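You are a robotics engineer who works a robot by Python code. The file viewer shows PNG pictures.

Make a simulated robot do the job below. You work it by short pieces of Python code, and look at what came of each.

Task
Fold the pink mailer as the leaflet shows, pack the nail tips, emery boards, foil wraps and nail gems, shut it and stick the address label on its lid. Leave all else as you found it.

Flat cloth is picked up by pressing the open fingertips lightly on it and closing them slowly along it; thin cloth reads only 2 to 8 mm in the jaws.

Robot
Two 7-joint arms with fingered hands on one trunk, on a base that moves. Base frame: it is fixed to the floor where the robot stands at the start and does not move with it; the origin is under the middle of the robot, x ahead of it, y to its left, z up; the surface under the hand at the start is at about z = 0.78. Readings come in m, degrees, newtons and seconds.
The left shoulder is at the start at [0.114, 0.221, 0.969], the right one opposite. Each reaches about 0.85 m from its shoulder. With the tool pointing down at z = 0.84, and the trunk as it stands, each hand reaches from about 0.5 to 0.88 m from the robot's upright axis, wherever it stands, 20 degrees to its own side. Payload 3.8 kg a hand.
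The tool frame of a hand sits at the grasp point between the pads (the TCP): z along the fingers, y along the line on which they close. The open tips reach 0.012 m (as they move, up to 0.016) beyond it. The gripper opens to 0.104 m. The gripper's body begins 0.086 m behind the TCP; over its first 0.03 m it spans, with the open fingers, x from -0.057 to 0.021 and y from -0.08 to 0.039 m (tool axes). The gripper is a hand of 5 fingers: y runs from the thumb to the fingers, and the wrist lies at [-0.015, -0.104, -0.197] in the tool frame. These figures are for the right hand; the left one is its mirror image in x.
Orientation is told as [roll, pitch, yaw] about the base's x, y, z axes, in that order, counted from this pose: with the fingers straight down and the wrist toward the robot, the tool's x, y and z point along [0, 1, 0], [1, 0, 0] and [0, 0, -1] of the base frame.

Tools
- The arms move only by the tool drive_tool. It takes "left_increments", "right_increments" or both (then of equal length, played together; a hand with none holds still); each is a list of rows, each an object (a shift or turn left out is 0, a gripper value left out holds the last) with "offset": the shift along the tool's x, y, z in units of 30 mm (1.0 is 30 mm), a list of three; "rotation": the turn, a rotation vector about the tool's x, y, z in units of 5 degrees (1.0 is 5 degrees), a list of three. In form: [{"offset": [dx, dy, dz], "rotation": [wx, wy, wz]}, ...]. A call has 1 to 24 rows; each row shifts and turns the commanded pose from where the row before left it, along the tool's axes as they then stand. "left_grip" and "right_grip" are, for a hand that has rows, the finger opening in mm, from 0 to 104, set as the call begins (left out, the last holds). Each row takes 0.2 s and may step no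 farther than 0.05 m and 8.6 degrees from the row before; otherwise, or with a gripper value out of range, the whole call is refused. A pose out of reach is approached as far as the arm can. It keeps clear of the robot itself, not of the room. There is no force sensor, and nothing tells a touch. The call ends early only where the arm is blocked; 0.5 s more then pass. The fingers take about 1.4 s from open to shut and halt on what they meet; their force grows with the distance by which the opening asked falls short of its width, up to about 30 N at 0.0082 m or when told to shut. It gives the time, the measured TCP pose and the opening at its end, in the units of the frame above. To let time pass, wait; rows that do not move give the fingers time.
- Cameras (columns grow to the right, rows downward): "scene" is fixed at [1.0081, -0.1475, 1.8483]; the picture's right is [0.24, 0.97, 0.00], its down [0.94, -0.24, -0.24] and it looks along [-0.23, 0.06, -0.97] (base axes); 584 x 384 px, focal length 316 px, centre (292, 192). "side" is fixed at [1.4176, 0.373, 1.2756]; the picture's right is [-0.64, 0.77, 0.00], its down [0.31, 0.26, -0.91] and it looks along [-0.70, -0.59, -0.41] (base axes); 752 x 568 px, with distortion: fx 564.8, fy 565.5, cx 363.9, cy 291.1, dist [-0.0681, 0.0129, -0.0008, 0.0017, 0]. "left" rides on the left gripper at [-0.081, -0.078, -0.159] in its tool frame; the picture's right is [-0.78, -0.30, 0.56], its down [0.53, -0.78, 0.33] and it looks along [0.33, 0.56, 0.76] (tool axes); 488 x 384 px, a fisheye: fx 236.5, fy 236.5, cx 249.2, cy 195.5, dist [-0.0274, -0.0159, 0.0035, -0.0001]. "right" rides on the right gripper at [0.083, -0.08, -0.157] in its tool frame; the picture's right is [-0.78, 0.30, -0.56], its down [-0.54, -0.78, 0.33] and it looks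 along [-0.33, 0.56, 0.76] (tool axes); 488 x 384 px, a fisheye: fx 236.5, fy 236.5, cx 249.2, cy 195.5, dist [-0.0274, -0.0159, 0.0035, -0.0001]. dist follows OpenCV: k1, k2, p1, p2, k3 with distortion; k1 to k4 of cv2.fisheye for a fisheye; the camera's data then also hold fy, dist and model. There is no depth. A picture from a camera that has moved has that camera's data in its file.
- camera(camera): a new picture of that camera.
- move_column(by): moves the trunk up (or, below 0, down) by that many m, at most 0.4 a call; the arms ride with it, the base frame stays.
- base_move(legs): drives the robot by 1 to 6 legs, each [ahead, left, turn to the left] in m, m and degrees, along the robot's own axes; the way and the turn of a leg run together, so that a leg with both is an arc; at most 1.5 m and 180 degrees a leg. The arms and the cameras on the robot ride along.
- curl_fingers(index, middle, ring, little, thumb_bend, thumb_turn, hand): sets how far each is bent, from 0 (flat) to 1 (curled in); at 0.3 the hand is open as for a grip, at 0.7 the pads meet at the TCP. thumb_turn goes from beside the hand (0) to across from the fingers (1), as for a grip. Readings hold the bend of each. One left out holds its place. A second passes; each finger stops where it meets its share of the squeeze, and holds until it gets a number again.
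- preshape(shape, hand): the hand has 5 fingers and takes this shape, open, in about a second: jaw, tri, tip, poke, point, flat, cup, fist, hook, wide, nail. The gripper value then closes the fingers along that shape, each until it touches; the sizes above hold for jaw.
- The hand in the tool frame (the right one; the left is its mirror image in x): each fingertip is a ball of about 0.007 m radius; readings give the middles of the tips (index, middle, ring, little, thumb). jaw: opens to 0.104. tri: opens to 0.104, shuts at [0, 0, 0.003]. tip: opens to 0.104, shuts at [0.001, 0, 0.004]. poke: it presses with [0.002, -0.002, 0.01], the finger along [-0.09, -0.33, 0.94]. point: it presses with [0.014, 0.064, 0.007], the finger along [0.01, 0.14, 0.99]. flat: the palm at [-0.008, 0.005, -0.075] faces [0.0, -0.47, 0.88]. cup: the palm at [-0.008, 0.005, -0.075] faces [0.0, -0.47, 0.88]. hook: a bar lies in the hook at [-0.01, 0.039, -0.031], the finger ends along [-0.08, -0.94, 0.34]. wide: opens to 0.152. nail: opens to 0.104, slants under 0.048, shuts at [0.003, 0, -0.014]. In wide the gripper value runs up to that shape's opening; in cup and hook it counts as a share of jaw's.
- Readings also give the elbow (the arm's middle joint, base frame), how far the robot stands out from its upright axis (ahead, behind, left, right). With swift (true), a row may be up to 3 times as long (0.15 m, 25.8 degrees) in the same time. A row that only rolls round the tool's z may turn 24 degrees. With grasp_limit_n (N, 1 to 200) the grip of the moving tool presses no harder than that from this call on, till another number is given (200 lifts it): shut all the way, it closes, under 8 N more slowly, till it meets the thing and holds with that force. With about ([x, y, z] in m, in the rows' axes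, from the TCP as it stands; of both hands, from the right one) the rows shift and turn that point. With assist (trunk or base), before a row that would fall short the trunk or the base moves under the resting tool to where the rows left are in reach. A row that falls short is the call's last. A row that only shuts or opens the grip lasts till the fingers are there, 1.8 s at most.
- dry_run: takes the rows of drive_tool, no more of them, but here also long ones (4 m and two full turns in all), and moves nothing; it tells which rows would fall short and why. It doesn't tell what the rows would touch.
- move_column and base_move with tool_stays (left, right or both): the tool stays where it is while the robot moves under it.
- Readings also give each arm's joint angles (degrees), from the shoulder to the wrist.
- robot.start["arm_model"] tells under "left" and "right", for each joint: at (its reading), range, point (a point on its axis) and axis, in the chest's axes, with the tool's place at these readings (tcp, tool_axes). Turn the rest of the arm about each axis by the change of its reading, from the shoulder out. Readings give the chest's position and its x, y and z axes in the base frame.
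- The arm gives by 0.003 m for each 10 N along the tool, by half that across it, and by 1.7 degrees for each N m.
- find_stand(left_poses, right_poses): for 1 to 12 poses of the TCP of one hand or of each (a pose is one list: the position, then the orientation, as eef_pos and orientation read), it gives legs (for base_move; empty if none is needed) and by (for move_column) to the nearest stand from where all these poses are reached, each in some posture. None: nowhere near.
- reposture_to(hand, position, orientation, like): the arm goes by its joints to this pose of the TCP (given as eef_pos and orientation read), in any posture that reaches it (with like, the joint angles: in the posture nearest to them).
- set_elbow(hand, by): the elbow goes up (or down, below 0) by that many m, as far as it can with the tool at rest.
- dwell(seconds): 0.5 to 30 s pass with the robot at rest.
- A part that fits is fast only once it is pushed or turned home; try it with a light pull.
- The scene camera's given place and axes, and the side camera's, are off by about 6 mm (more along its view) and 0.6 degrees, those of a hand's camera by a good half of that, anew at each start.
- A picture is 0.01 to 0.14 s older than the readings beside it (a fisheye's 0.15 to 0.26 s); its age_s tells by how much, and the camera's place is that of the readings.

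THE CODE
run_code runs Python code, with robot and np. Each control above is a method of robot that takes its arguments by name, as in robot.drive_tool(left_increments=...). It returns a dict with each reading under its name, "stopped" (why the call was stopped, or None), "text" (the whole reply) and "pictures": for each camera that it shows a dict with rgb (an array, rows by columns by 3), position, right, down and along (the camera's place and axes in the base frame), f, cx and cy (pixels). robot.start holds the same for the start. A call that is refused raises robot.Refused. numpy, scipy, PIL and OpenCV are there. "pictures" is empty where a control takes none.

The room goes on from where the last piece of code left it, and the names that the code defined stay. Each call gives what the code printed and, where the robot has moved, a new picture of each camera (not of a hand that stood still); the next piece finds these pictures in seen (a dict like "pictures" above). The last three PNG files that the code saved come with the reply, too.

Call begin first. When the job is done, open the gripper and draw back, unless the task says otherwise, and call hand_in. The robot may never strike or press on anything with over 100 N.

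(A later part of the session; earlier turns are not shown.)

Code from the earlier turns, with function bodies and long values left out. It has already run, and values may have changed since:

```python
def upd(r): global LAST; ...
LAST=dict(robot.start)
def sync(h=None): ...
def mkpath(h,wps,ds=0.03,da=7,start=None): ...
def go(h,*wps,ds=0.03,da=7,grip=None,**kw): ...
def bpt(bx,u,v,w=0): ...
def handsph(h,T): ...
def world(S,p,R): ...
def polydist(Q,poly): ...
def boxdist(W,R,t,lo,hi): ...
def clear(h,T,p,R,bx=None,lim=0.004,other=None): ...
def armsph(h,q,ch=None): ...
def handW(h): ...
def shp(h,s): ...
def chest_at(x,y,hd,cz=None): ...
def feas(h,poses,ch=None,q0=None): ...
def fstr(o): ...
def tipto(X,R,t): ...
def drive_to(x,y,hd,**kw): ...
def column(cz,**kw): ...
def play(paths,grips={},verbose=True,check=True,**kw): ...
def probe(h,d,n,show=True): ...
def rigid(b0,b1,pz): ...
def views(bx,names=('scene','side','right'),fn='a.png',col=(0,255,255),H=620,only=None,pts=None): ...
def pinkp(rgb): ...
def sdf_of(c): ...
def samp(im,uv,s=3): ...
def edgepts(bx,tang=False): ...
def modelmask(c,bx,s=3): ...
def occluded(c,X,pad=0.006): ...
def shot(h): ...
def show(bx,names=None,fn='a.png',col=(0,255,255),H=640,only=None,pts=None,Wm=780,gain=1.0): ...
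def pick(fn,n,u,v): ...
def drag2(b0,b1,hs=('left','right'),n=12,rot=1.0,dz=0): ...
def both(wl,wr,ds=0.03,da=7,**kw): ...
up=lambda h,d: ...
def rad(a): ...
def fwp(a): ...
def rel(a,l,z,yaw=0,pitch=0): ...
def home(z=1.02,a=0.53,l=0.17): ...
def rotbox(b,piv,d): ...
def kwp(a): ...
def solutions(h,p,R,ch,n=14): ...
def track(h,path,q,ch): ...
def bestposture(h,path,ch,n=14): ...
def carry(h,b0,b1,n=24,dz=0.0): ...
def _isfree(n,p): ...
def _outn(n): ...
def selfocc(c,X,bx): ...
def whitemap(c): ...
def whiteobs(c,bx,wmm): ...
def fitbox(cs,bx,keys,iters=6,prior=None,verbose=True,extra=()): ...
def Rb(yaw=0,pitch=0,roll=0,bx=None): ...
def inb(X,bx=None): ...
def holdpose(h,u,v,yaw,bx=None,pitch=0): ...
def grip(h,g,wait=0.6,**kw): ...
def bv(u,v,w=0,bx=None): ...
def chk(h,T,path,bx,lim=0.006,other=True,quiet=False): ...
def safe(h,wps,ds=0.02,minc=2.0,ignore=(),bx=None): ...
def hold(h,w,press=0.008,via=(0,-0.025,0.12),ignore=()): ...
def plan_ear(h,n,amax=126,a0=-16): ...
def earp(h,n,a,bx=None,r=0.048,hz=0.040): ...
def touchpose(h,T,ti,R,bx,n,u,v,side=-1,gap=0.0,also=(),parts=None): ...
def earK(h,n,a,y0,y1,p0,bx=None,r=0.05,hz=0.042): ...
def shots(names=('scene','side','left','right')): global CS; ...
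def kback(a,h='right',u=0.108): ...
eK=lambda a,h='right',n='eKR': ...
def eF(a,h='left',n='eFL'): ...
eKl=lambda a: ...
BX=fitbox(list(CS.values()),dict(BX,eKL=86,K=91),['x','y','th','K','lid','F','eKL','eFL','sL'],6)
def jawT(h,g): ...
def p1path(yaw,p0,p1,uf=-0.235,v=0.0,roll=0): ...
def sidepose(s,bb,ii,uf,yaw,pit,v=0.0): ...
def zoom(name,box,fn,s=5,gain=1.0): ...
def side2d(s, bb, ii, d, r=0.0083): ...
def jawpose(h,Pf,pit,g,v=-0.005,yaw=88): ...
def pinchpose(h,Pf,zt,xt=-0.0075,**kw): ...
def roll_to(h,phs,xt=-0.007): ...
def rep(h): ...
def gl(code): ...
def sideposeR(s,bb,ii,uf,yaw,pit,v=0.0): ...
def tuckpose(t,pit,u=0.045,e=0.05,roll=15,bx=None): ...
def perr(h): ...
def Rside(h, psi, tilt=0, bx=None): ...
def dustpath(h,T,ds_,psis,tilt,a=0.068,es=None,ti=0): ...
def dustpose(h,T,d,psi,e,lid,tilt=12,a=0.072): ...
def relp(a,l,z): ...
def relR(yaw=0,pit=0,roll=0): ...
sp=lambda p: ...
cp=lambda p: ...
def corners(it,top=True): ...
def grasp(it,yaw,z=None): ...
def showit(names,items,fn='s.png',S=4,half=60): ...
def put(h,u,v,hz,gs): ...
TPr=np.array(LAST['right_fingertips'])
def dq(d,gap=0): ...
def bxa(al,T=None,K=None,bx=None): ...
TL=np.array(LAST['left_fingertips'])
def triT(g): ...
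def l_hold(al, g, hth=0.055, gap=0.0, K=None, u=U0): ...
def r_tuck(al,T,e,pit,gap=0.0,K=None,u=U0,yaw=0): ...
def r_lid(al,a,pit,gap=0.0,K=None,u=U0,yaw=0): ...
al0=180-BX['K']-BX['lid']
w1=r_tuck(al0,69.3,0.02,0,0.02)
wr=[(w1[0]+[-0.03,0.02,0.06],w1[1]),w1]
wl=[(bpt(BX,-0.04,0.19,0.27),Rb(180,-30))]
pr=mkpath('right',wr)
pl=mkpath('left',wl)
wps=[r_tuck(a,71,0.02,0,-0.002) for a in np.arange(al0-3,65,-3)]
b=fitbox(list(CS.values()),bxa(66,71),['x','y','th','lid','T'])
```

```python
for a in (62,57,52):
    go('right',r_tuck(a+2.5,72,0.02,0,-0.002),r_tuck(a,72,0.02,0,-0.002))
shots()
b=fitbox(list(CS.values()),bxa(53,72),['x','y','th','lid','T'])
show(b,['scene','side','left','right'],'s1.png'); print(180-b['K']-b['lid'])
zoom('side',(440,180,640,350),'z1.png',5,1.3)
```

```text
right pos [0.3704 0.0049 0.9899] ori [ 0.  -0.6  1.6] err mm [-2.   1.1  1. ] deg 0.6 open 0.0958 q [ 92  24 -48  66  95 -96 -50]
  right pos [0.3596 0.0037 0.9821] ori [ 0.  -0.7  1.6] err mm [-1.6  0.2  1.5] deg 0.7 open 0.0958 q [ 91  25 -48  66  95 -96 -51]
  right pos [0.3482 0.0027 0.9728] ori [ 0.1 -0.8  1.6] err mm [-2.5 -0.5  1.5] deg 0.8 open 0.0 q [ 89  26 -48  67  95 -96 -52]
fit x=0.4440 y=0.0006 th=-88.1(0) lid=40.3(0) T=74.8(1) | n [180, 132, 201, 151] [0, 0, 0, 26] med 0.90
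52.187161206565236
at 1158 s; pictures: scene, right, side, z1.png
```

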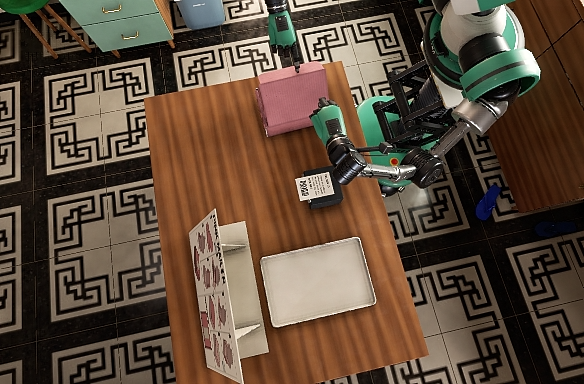

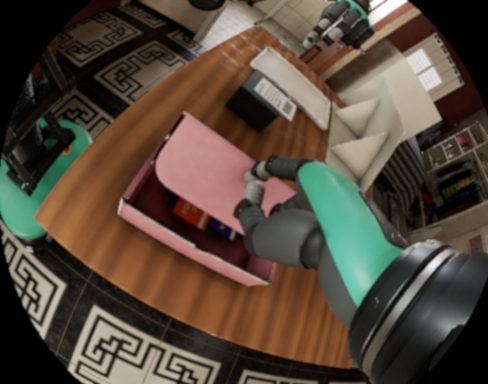

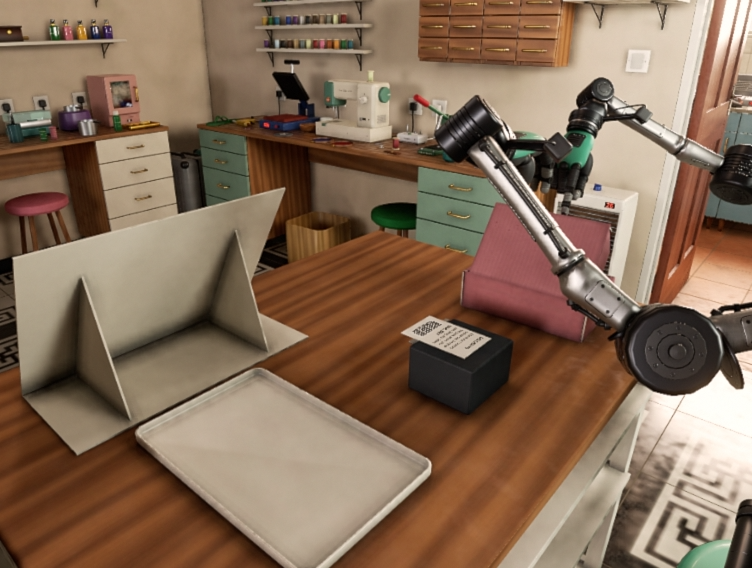

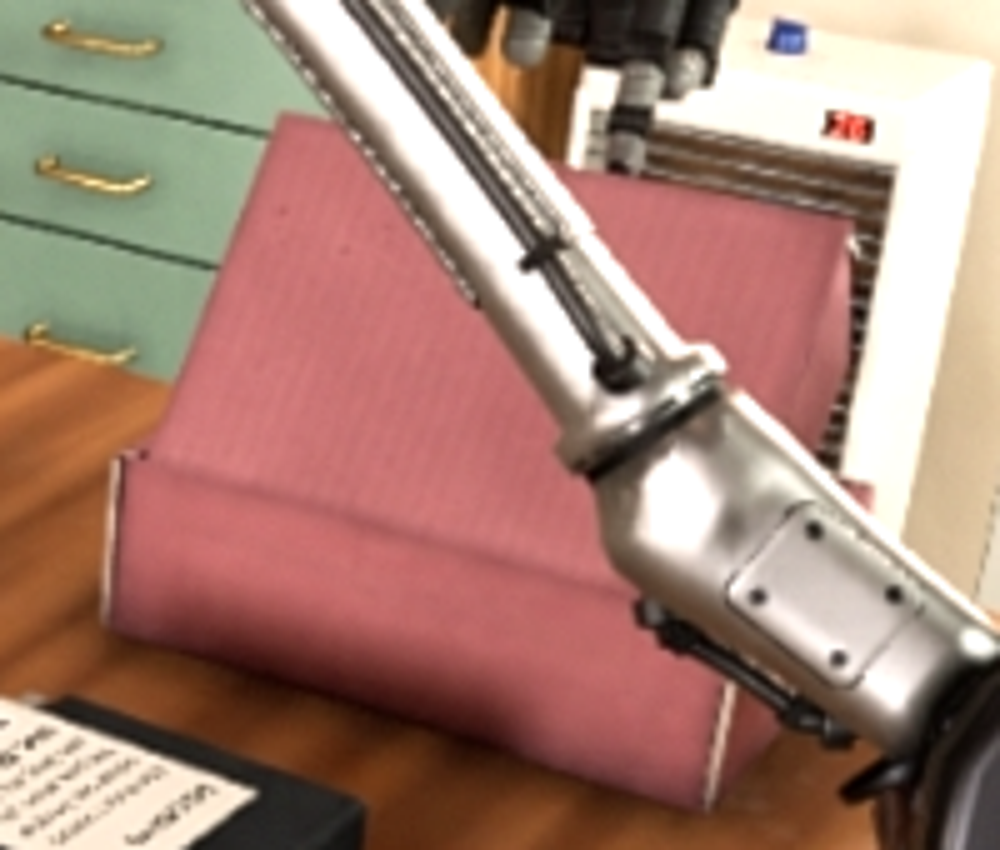

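View /workdir/runs/start0/s1.png

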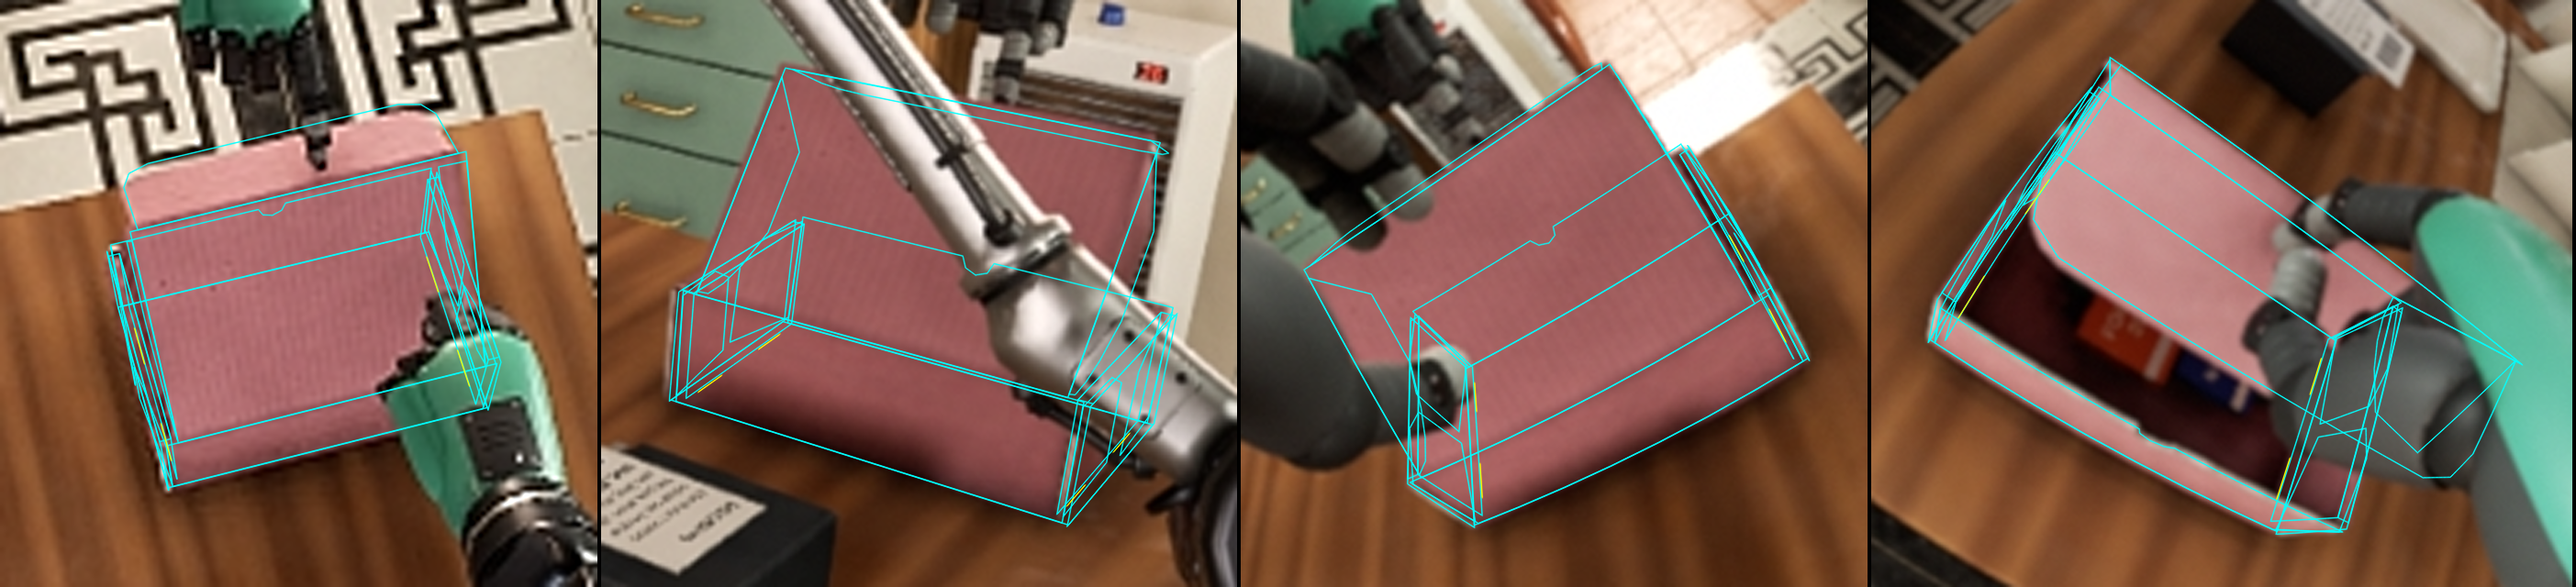

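```python
for a in (46,40,35):
    go('right',r_tuck(a+2.5,74,0.02,0,-0.002),r_tuck(a,74,0.02,0,-0.002))
shots()
b=fitbox(list(CS.values()),bxa(35,76),['x','y','th','lid','T'])
show(b,['scene','side'],'s1.png'); show(b,['left','right'],'s2.png'); print(180-b['K']-b['lid'])
```

```text
right pos [0.3384 0.0033 0.959 ] ori [ 0.2 -0.5  1.5] err mm [-1.   0.4  0.8] deg 0.6 open 0.0961 q [ 88  28 -48  68  95 -96 -54]
  right pos [0.3281 0.0042 0.9449] ori [ 0.1 -0.5  1.5] err mm [-1.2  1.6  0.1] deg 0.5 open 0.0 q [ 87  30 -49  68  96 -94 -55]
  right pos [0.3208 0.003  0.9329] ori [ 0.1 -0.4  1.5] err mm [-1.3  0.6  0.1] deg 0.4 open 0.0959 q [ 85  31 -48  69  96 -94 -57]
fit x=0.4493 y=0.0007 th=-87.5(0) lid=52.8(0) T=81.2(1) | n [175, 126, 191, 149] [0, 0, 0, 7] med 0.71
39.65358366144774
at 1161 s; pictures: scene, right, side, s1.png, s2.png
```

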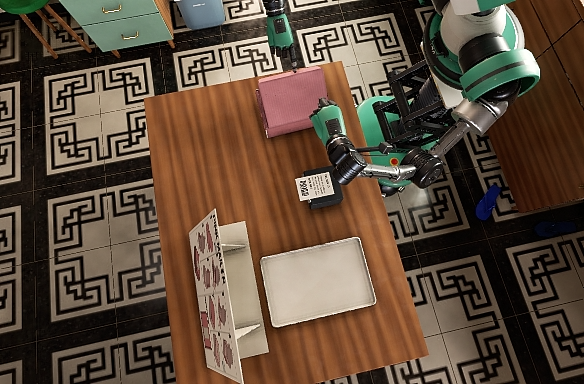

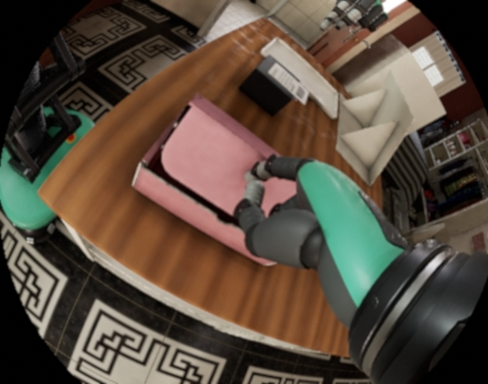

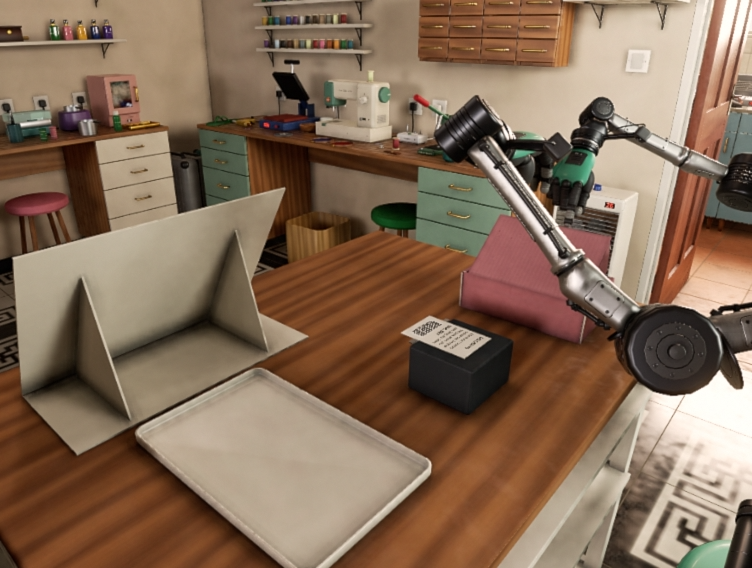

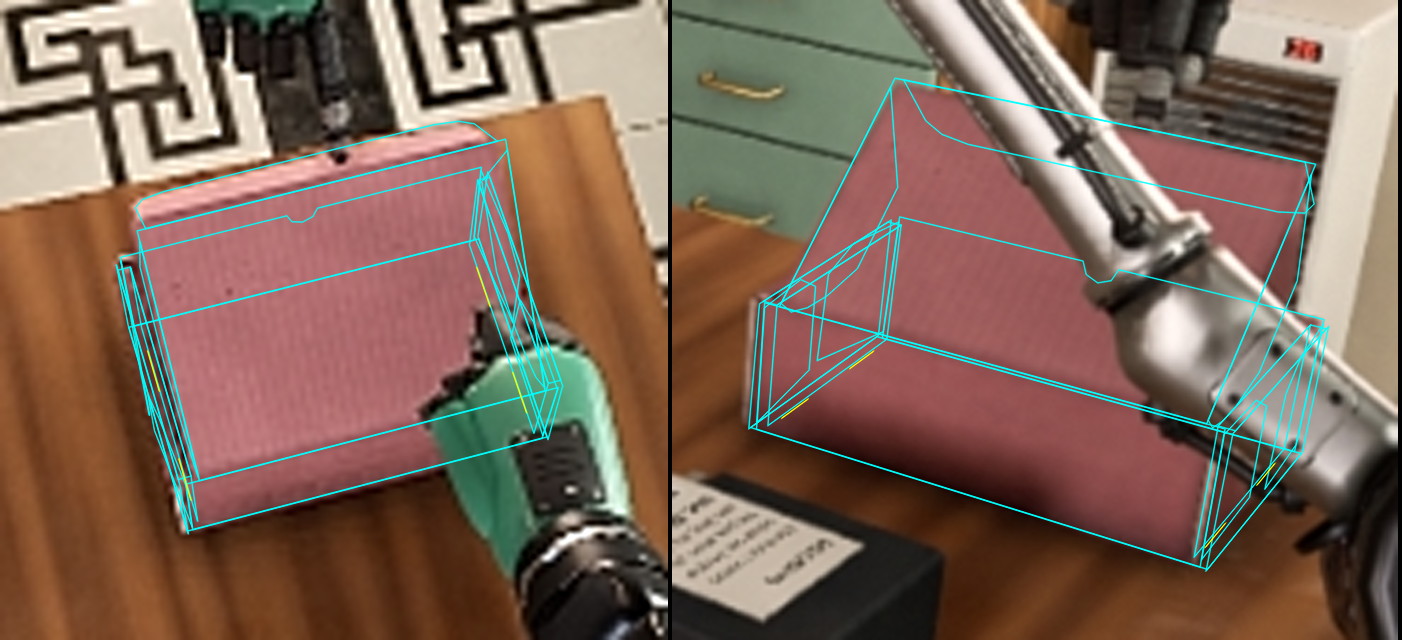

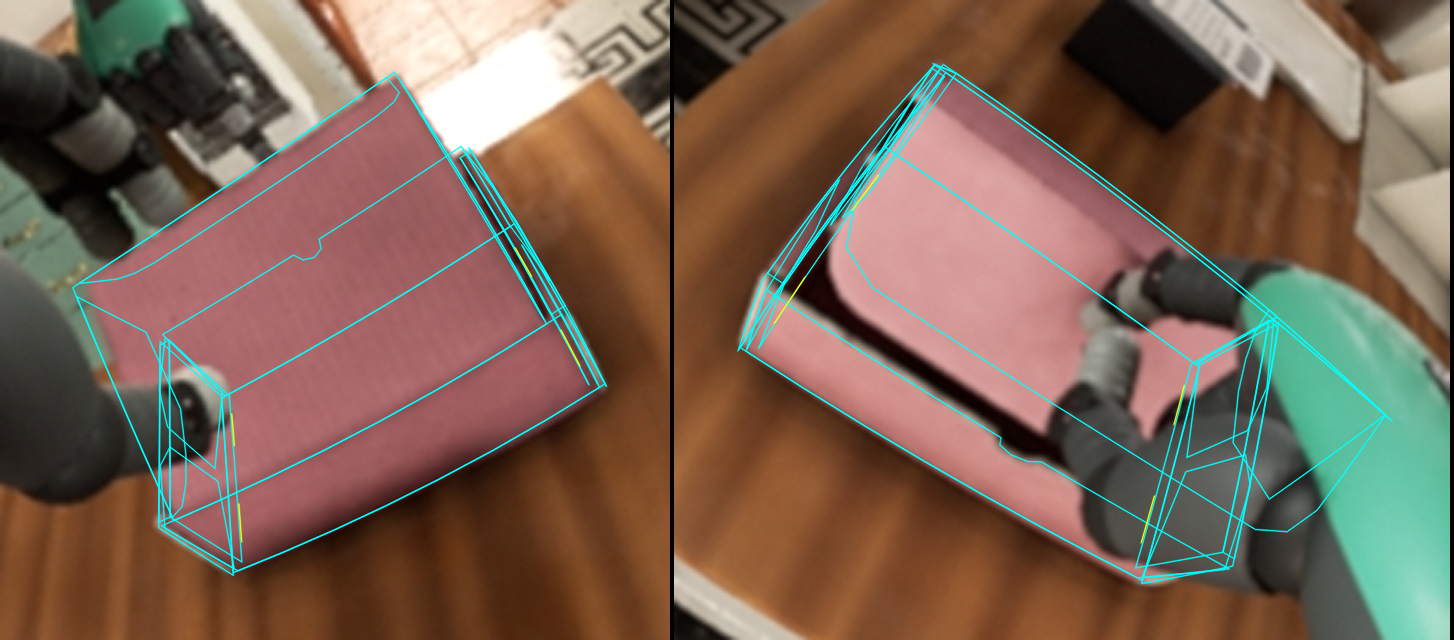

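```python
b=fitbox([CS['side'],CS['left'],CS['right']],bxa(35,76),['x','y','th','lid','T'],span=8)
print(180-b['K']-b['lid'])
show(b,['scene','side'],'s1.png'); show(b,['left','right'],'s2.png')
```

```text
fit x=0.4488 y=0.0011 th=-87.8(0) lid=52.8(0) T=67.8(1) | n [127, 218, 145] [0, 0, 7] med 0.67
39.7101869147221
at 1161 s; pictures: s1.png, s2.png
```

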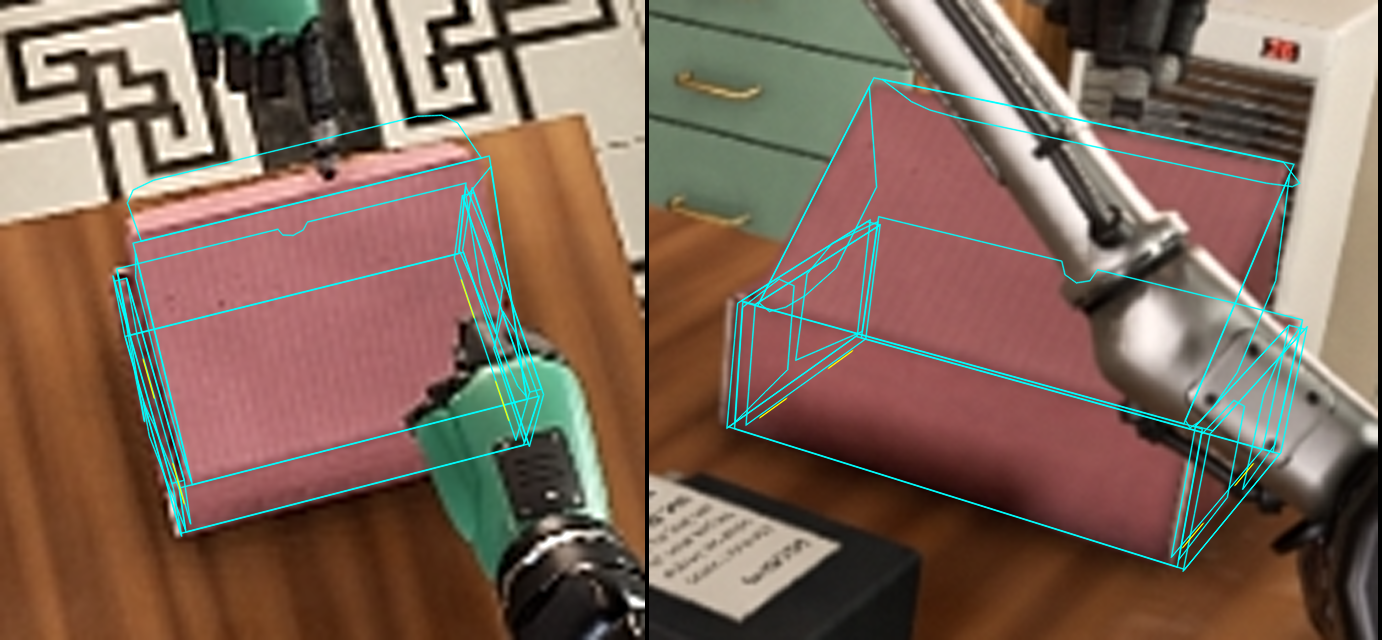

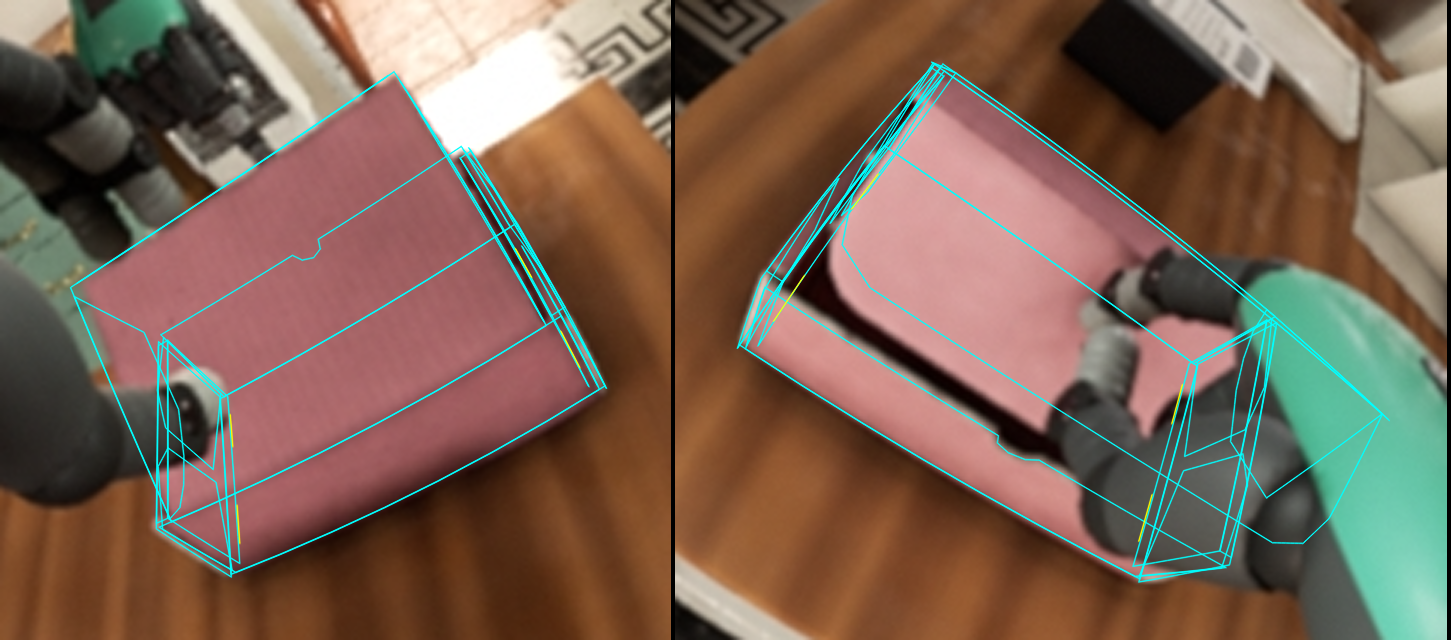

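```python
b2=bxa(35.3,77,88.5); b2.update(x=0.4470,y=0.0008,th=-87.9)
show(b2,['scene','side'],'s1.png'); show(b2,['left','right'],'s2.png')
zoom('right',(120,80,300,280),'z1.png',5,1.2)
```

```text
at 1161 s; pictures: s1.png, s2.png, z1.png
```

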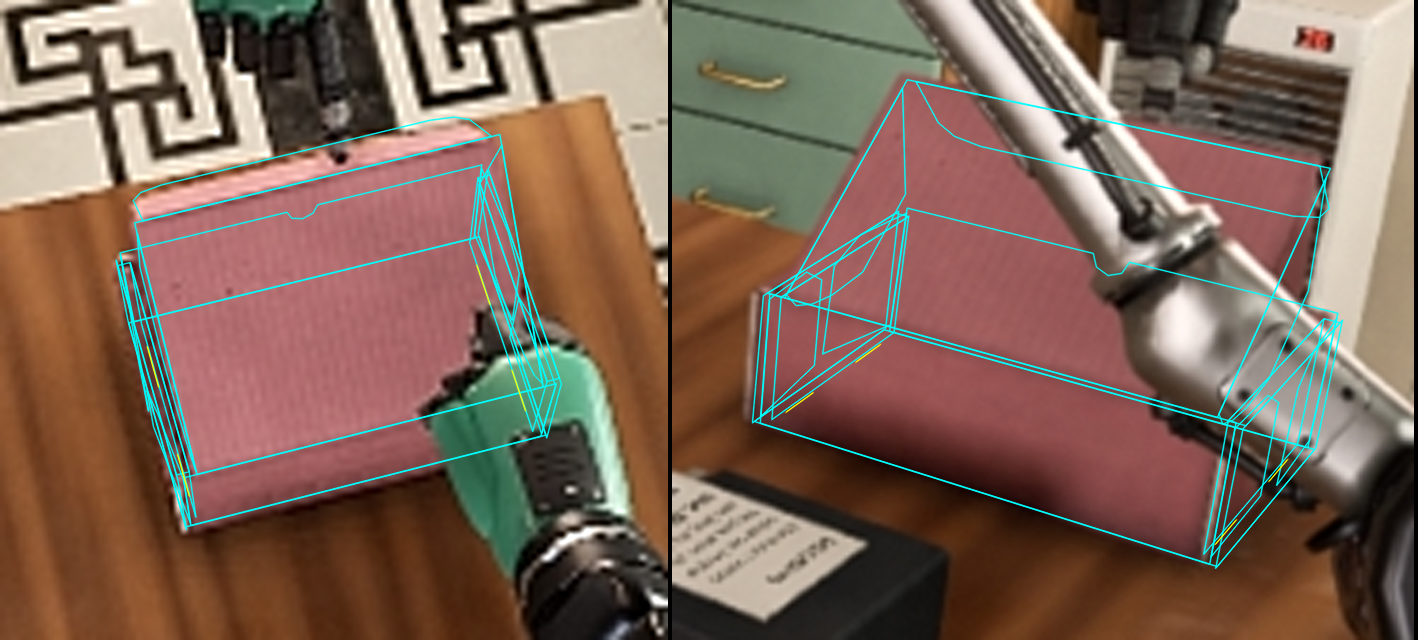

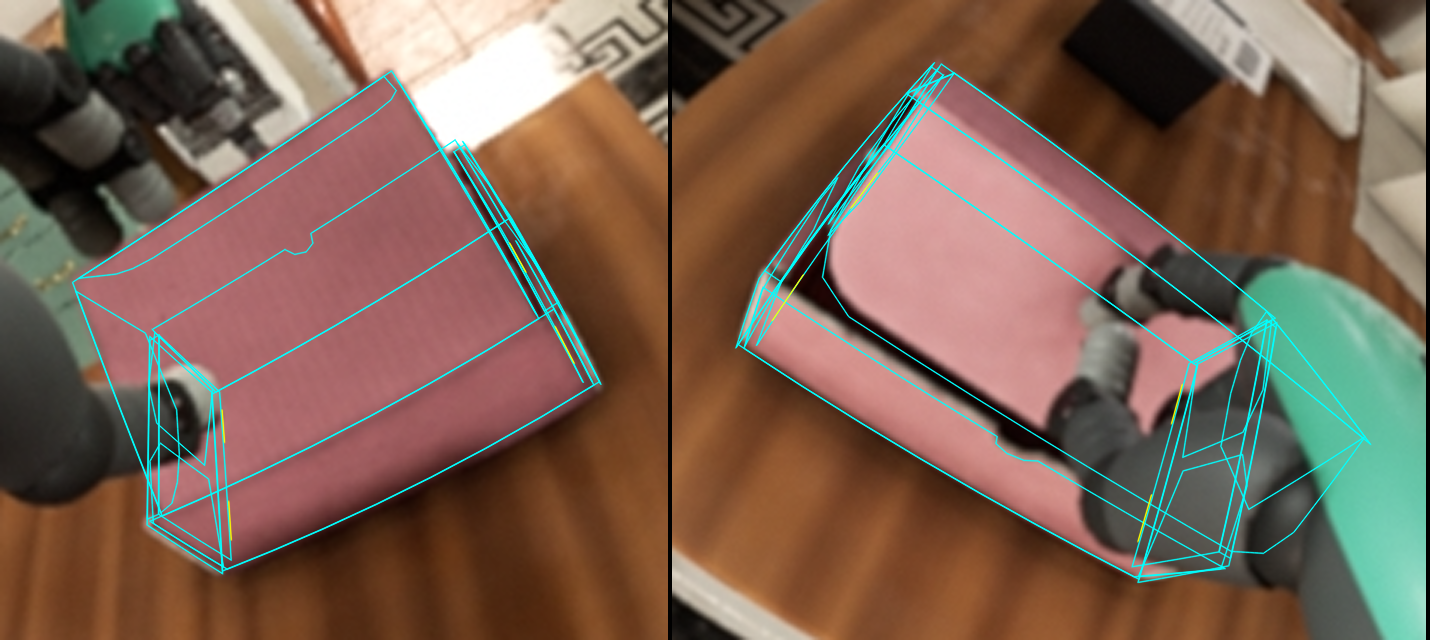

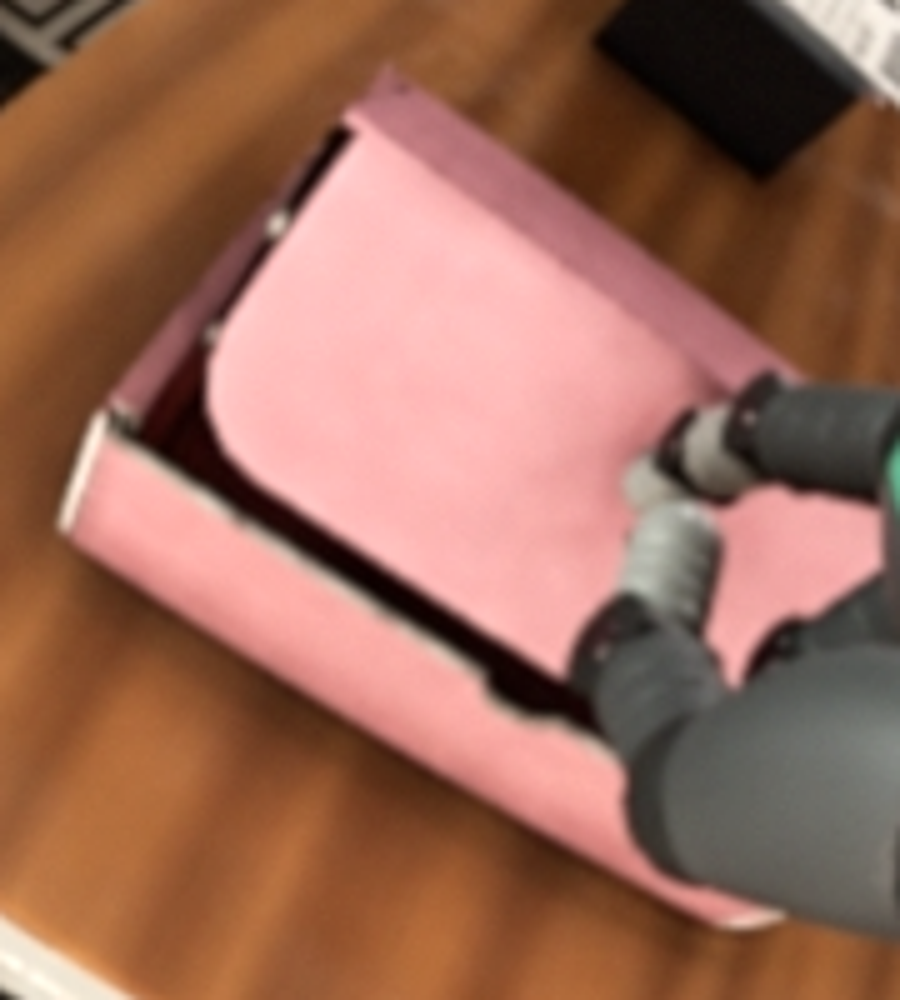

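```python
BX.update(x=0.4485,y=0.0008,th=-87.8,K=88,lid=180-88-36.7,T=80)
grip('left',96,0.8)
TL=np.array(LAST['left_fingertips']); TL96=TL.copy()
def triT(g): return TL96
w,bst=l_hold(36.7,96,gap=0.012); print(bst)
w0=(w[0]+bv(0,0.03,0.04),w[1])
pl=mkpath('left',[w0,w],0.02); chk('left',TL96,pl,BX,0.03)
play({'left':pl})
print(LAST['left_elbow'])
shots(); show(BX,['scene','side'],'s1.png'); show(BX,['left','right'],'s2.png')
```

```text
left opening 0.0969 [[-0.0089, 0.0533, 0.0052], [0.0083, 0.0553, 0.0035], [0.0246, -0.0068, -0.056], [0.035, -0.0078, -0.0621], [-0.0004, -0.0565, 0.002]]
(np.float64(8.780476904571982e-05), np.float64(-50.50000000000111), np.float64(0.08090304007349614))
left 12 clear {'K': ('thumb3', 12.0, 11), 'lid': ('index3', 10.8, 11)} ik 0.0000 marg 20
  left pos [0.5106 0.0228 0.8822] ori [  -0.1  -50.4 -177.7] err mm [-0.6 -0.   2.1] deg 0.1 open 0.0969 q [ 49  14  -8  72 103 -86 -73]
[0.7392, 0.3389, 0.8627]
at 1167 s; pictures: scene, left, side, s1.png, s2.png
```

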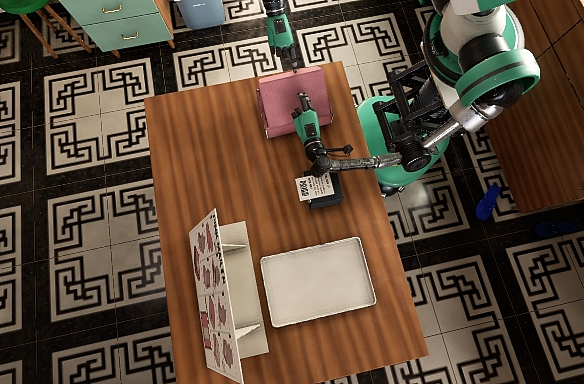

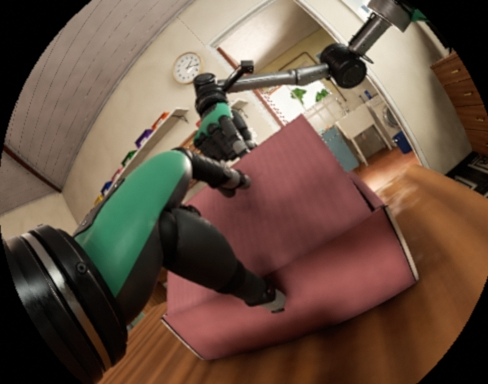

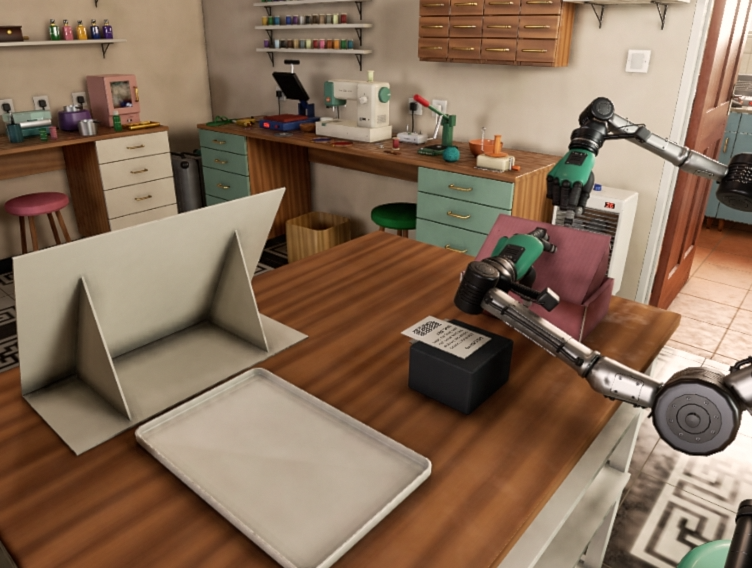

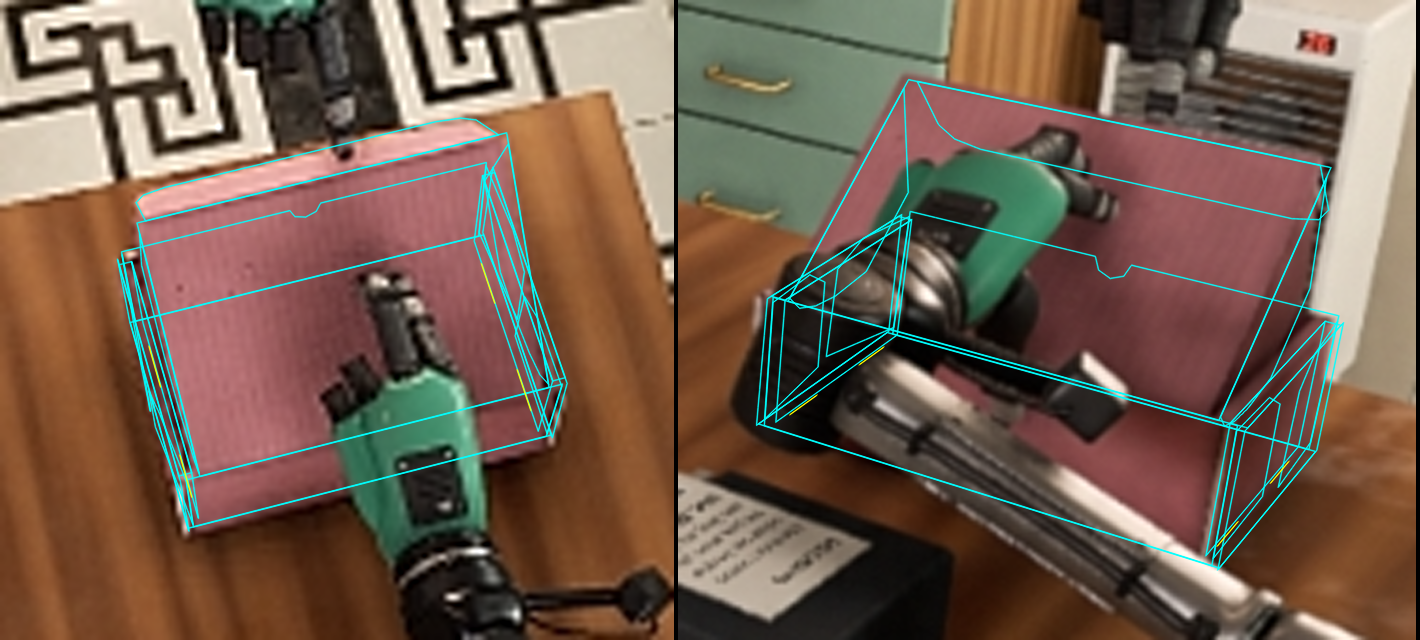

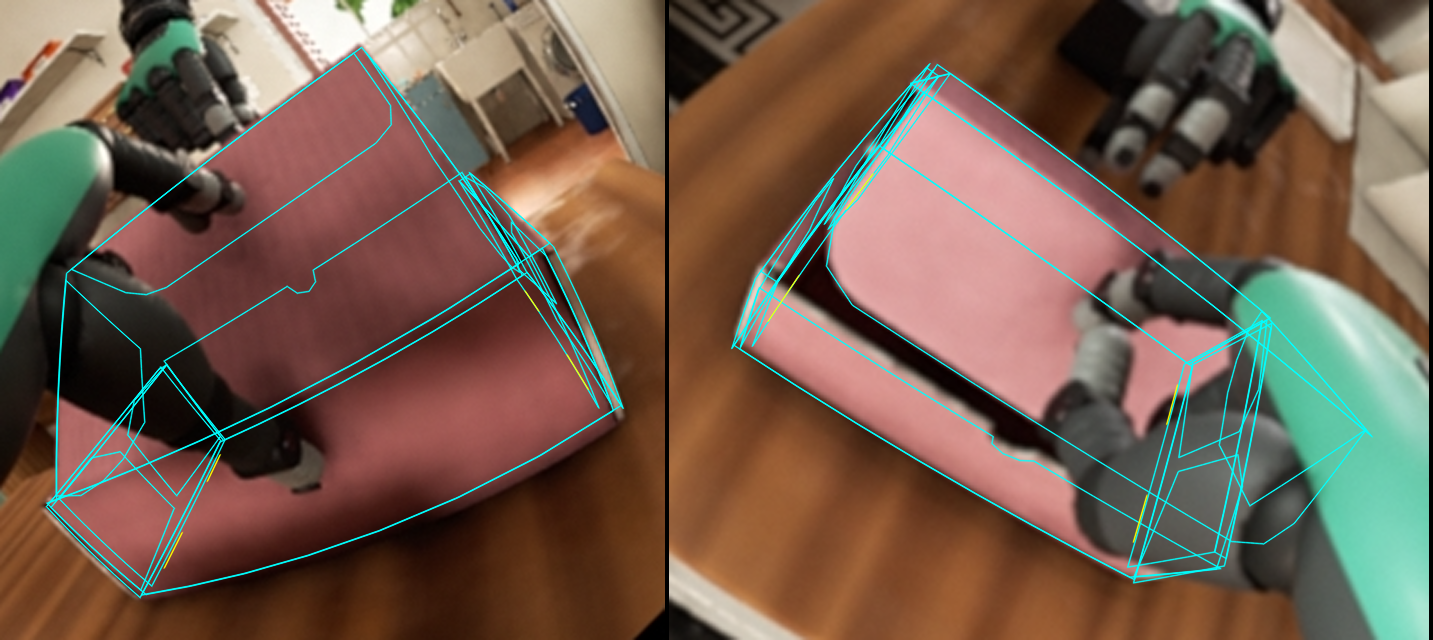

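```python
upd(robot.set_elbow(hand='left',by=0.06)); print(LAST['left_elbow'],LAST['left_joint angles'])
w,bst=l_hold(36.0,96,gap=0.0); go('left',w,ds=0.005)
go('right',r_tuck(36.7,74,0.025,0,0.015),ds=0.01)
go('left',*[l_hold(a,96)[0] for a in (34,32,30,28.5)])
print(LAST['left_fingertips'],LAST['left_elbow'])
shots()
b=bxa(29.5,70)
show(b,['scene','side'],'s1.png'); show(b,['left','right'],'s2.png')
```

```text
[0.8172, 0.3301, 0.9193] [59.1, 34.7, -41.7, 72.4, 135.9, -67.8, -83.3]
  left pos [0.499  0.0231 0.8817] ori [  -0.3  -47.2 -177.5] err mm [2.3 0.8 3.2] deg 0.2 open 0.0982 q [ 61  34 -44  74 133 -66 -80]
  right pos [0.3122 0.0022 0.9475] ori [ 0.  -0.2  2.1] err mm [0.4 0.4 0.1] deg 0.2 open 0.0002 q [ 87  31 -48  68  96 -96 -57]
  left pos [0.4922 0.0233 0.8774] ori [   0.2  -41.  -178. ] err mm [-0.   1.2  3.2] deg 0.2 open 0.0964 q [ 64  35 -47  76 128 -65 -76]
[[-0.008, 0.0525, 0.0048], [0.0085, 0.0568, 0.0045], [0.0252, -0.0061, -0.0547], [0.0359, -0.0079, -0.0618], [-0.0006, -0.0564, 0.0037]] [0.8205, 0.3216, 0.9318]
at 1172 s; pictures: scene, right, left, side, s1.png, s2.png
```

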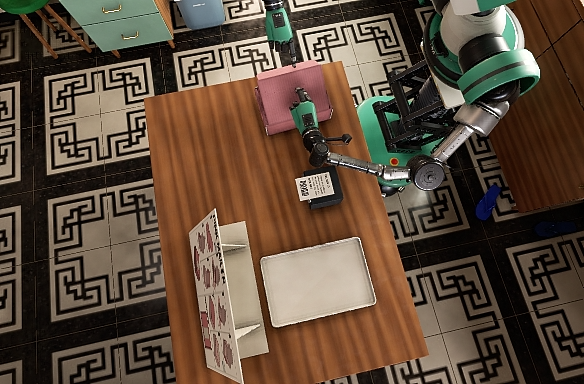

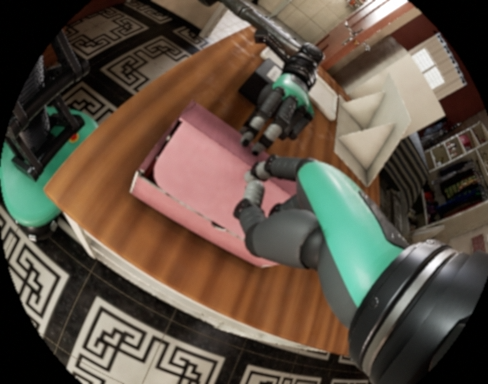

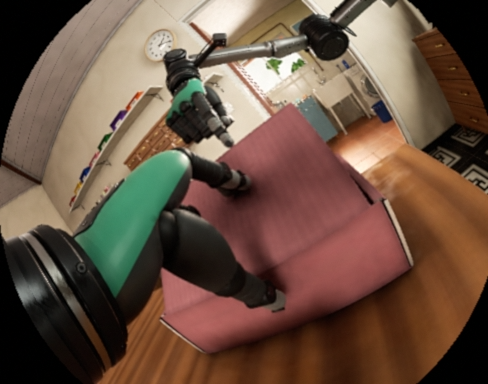

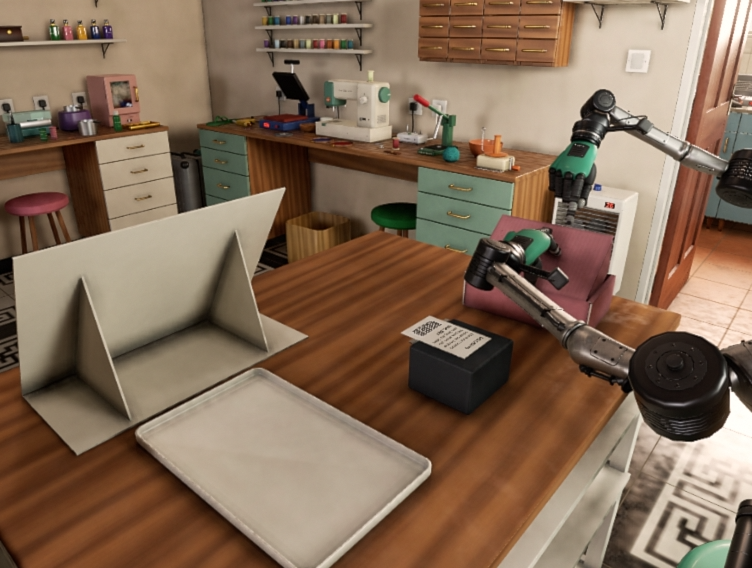

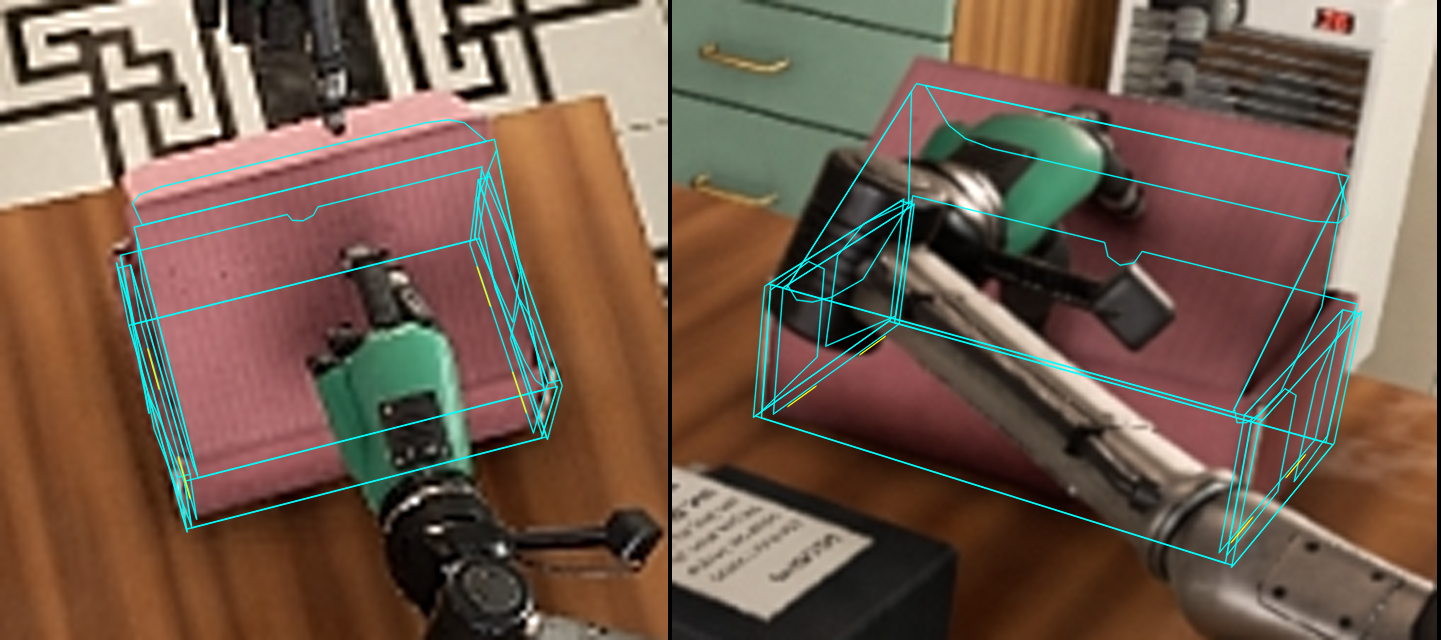

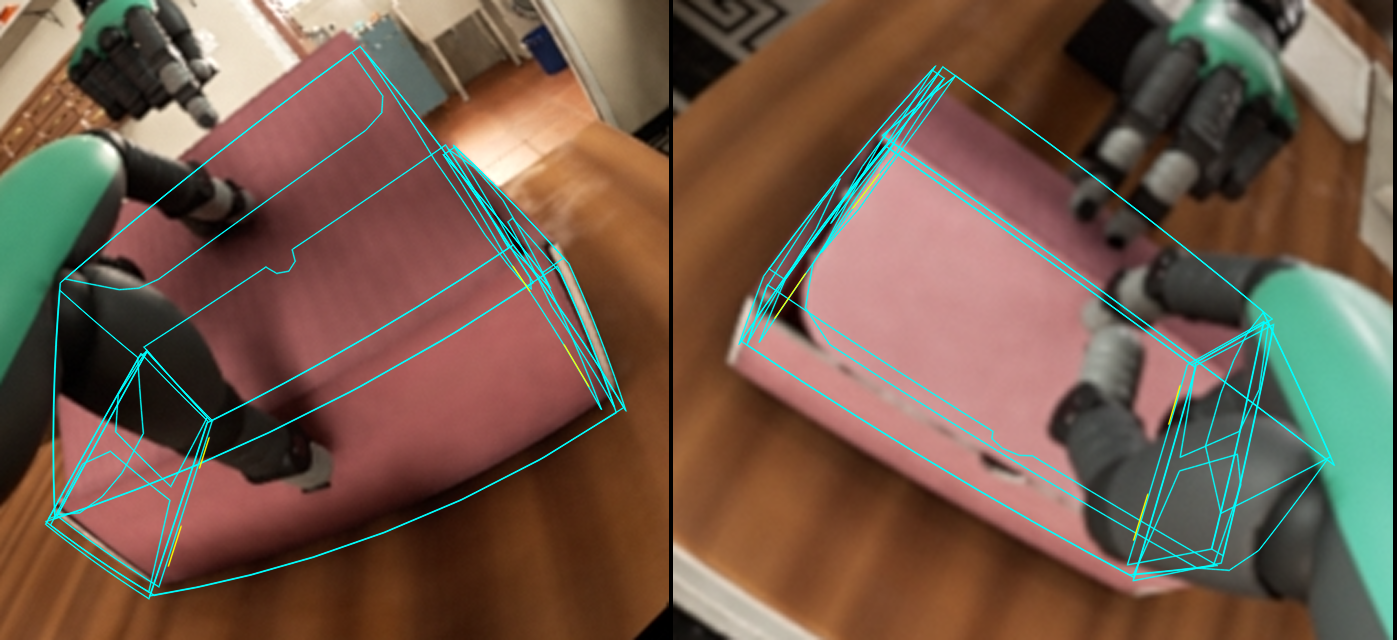

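```python
b=bxa(33,70); b['x']-=0.008
b=fitbox([CS['scene'],CS['side'],CS['left'],CS['right']],b,['x','y','z','th','rx','lid','T'],span=14)
print(b, 180-b['K']-b['lid'])
show(b,['scene','side'],'s1.png'); show(b,['left','right'],'s2.png')
```

```text
fit x=0.4374 y=0.0007 z=0.7792 th=-87.2(0) rx=-0.2(0) lid=55.1(0) T=66.9(1) | n [197, 134, 160, 118] [0, 0, 0, 10] med 0.80
{'x': 0.4373580484305089, 'y': 0.0007058109968504909, 'z': 0.7791956641543288, 'th': -87.2447883750888, 'F': 86, 'rx': -0.15554882208725762, 'K': 88, 'lid': 55.05391145733617, 'dL': 92, 'eFR': 84.46962511964863, 'eKR': 84.8971435520418, 'eFL': 86.54482460139218, 'eKL': 90, 'sL': 90, 'bL': 90, 'iL': 90, 'sR': 90, 'bR': 90, 'iR': 90, 'T': 66.87164585972594, 'dR': 90} 36.94608854266383
at 1172 s; pictures: s1.png, s2.png
```

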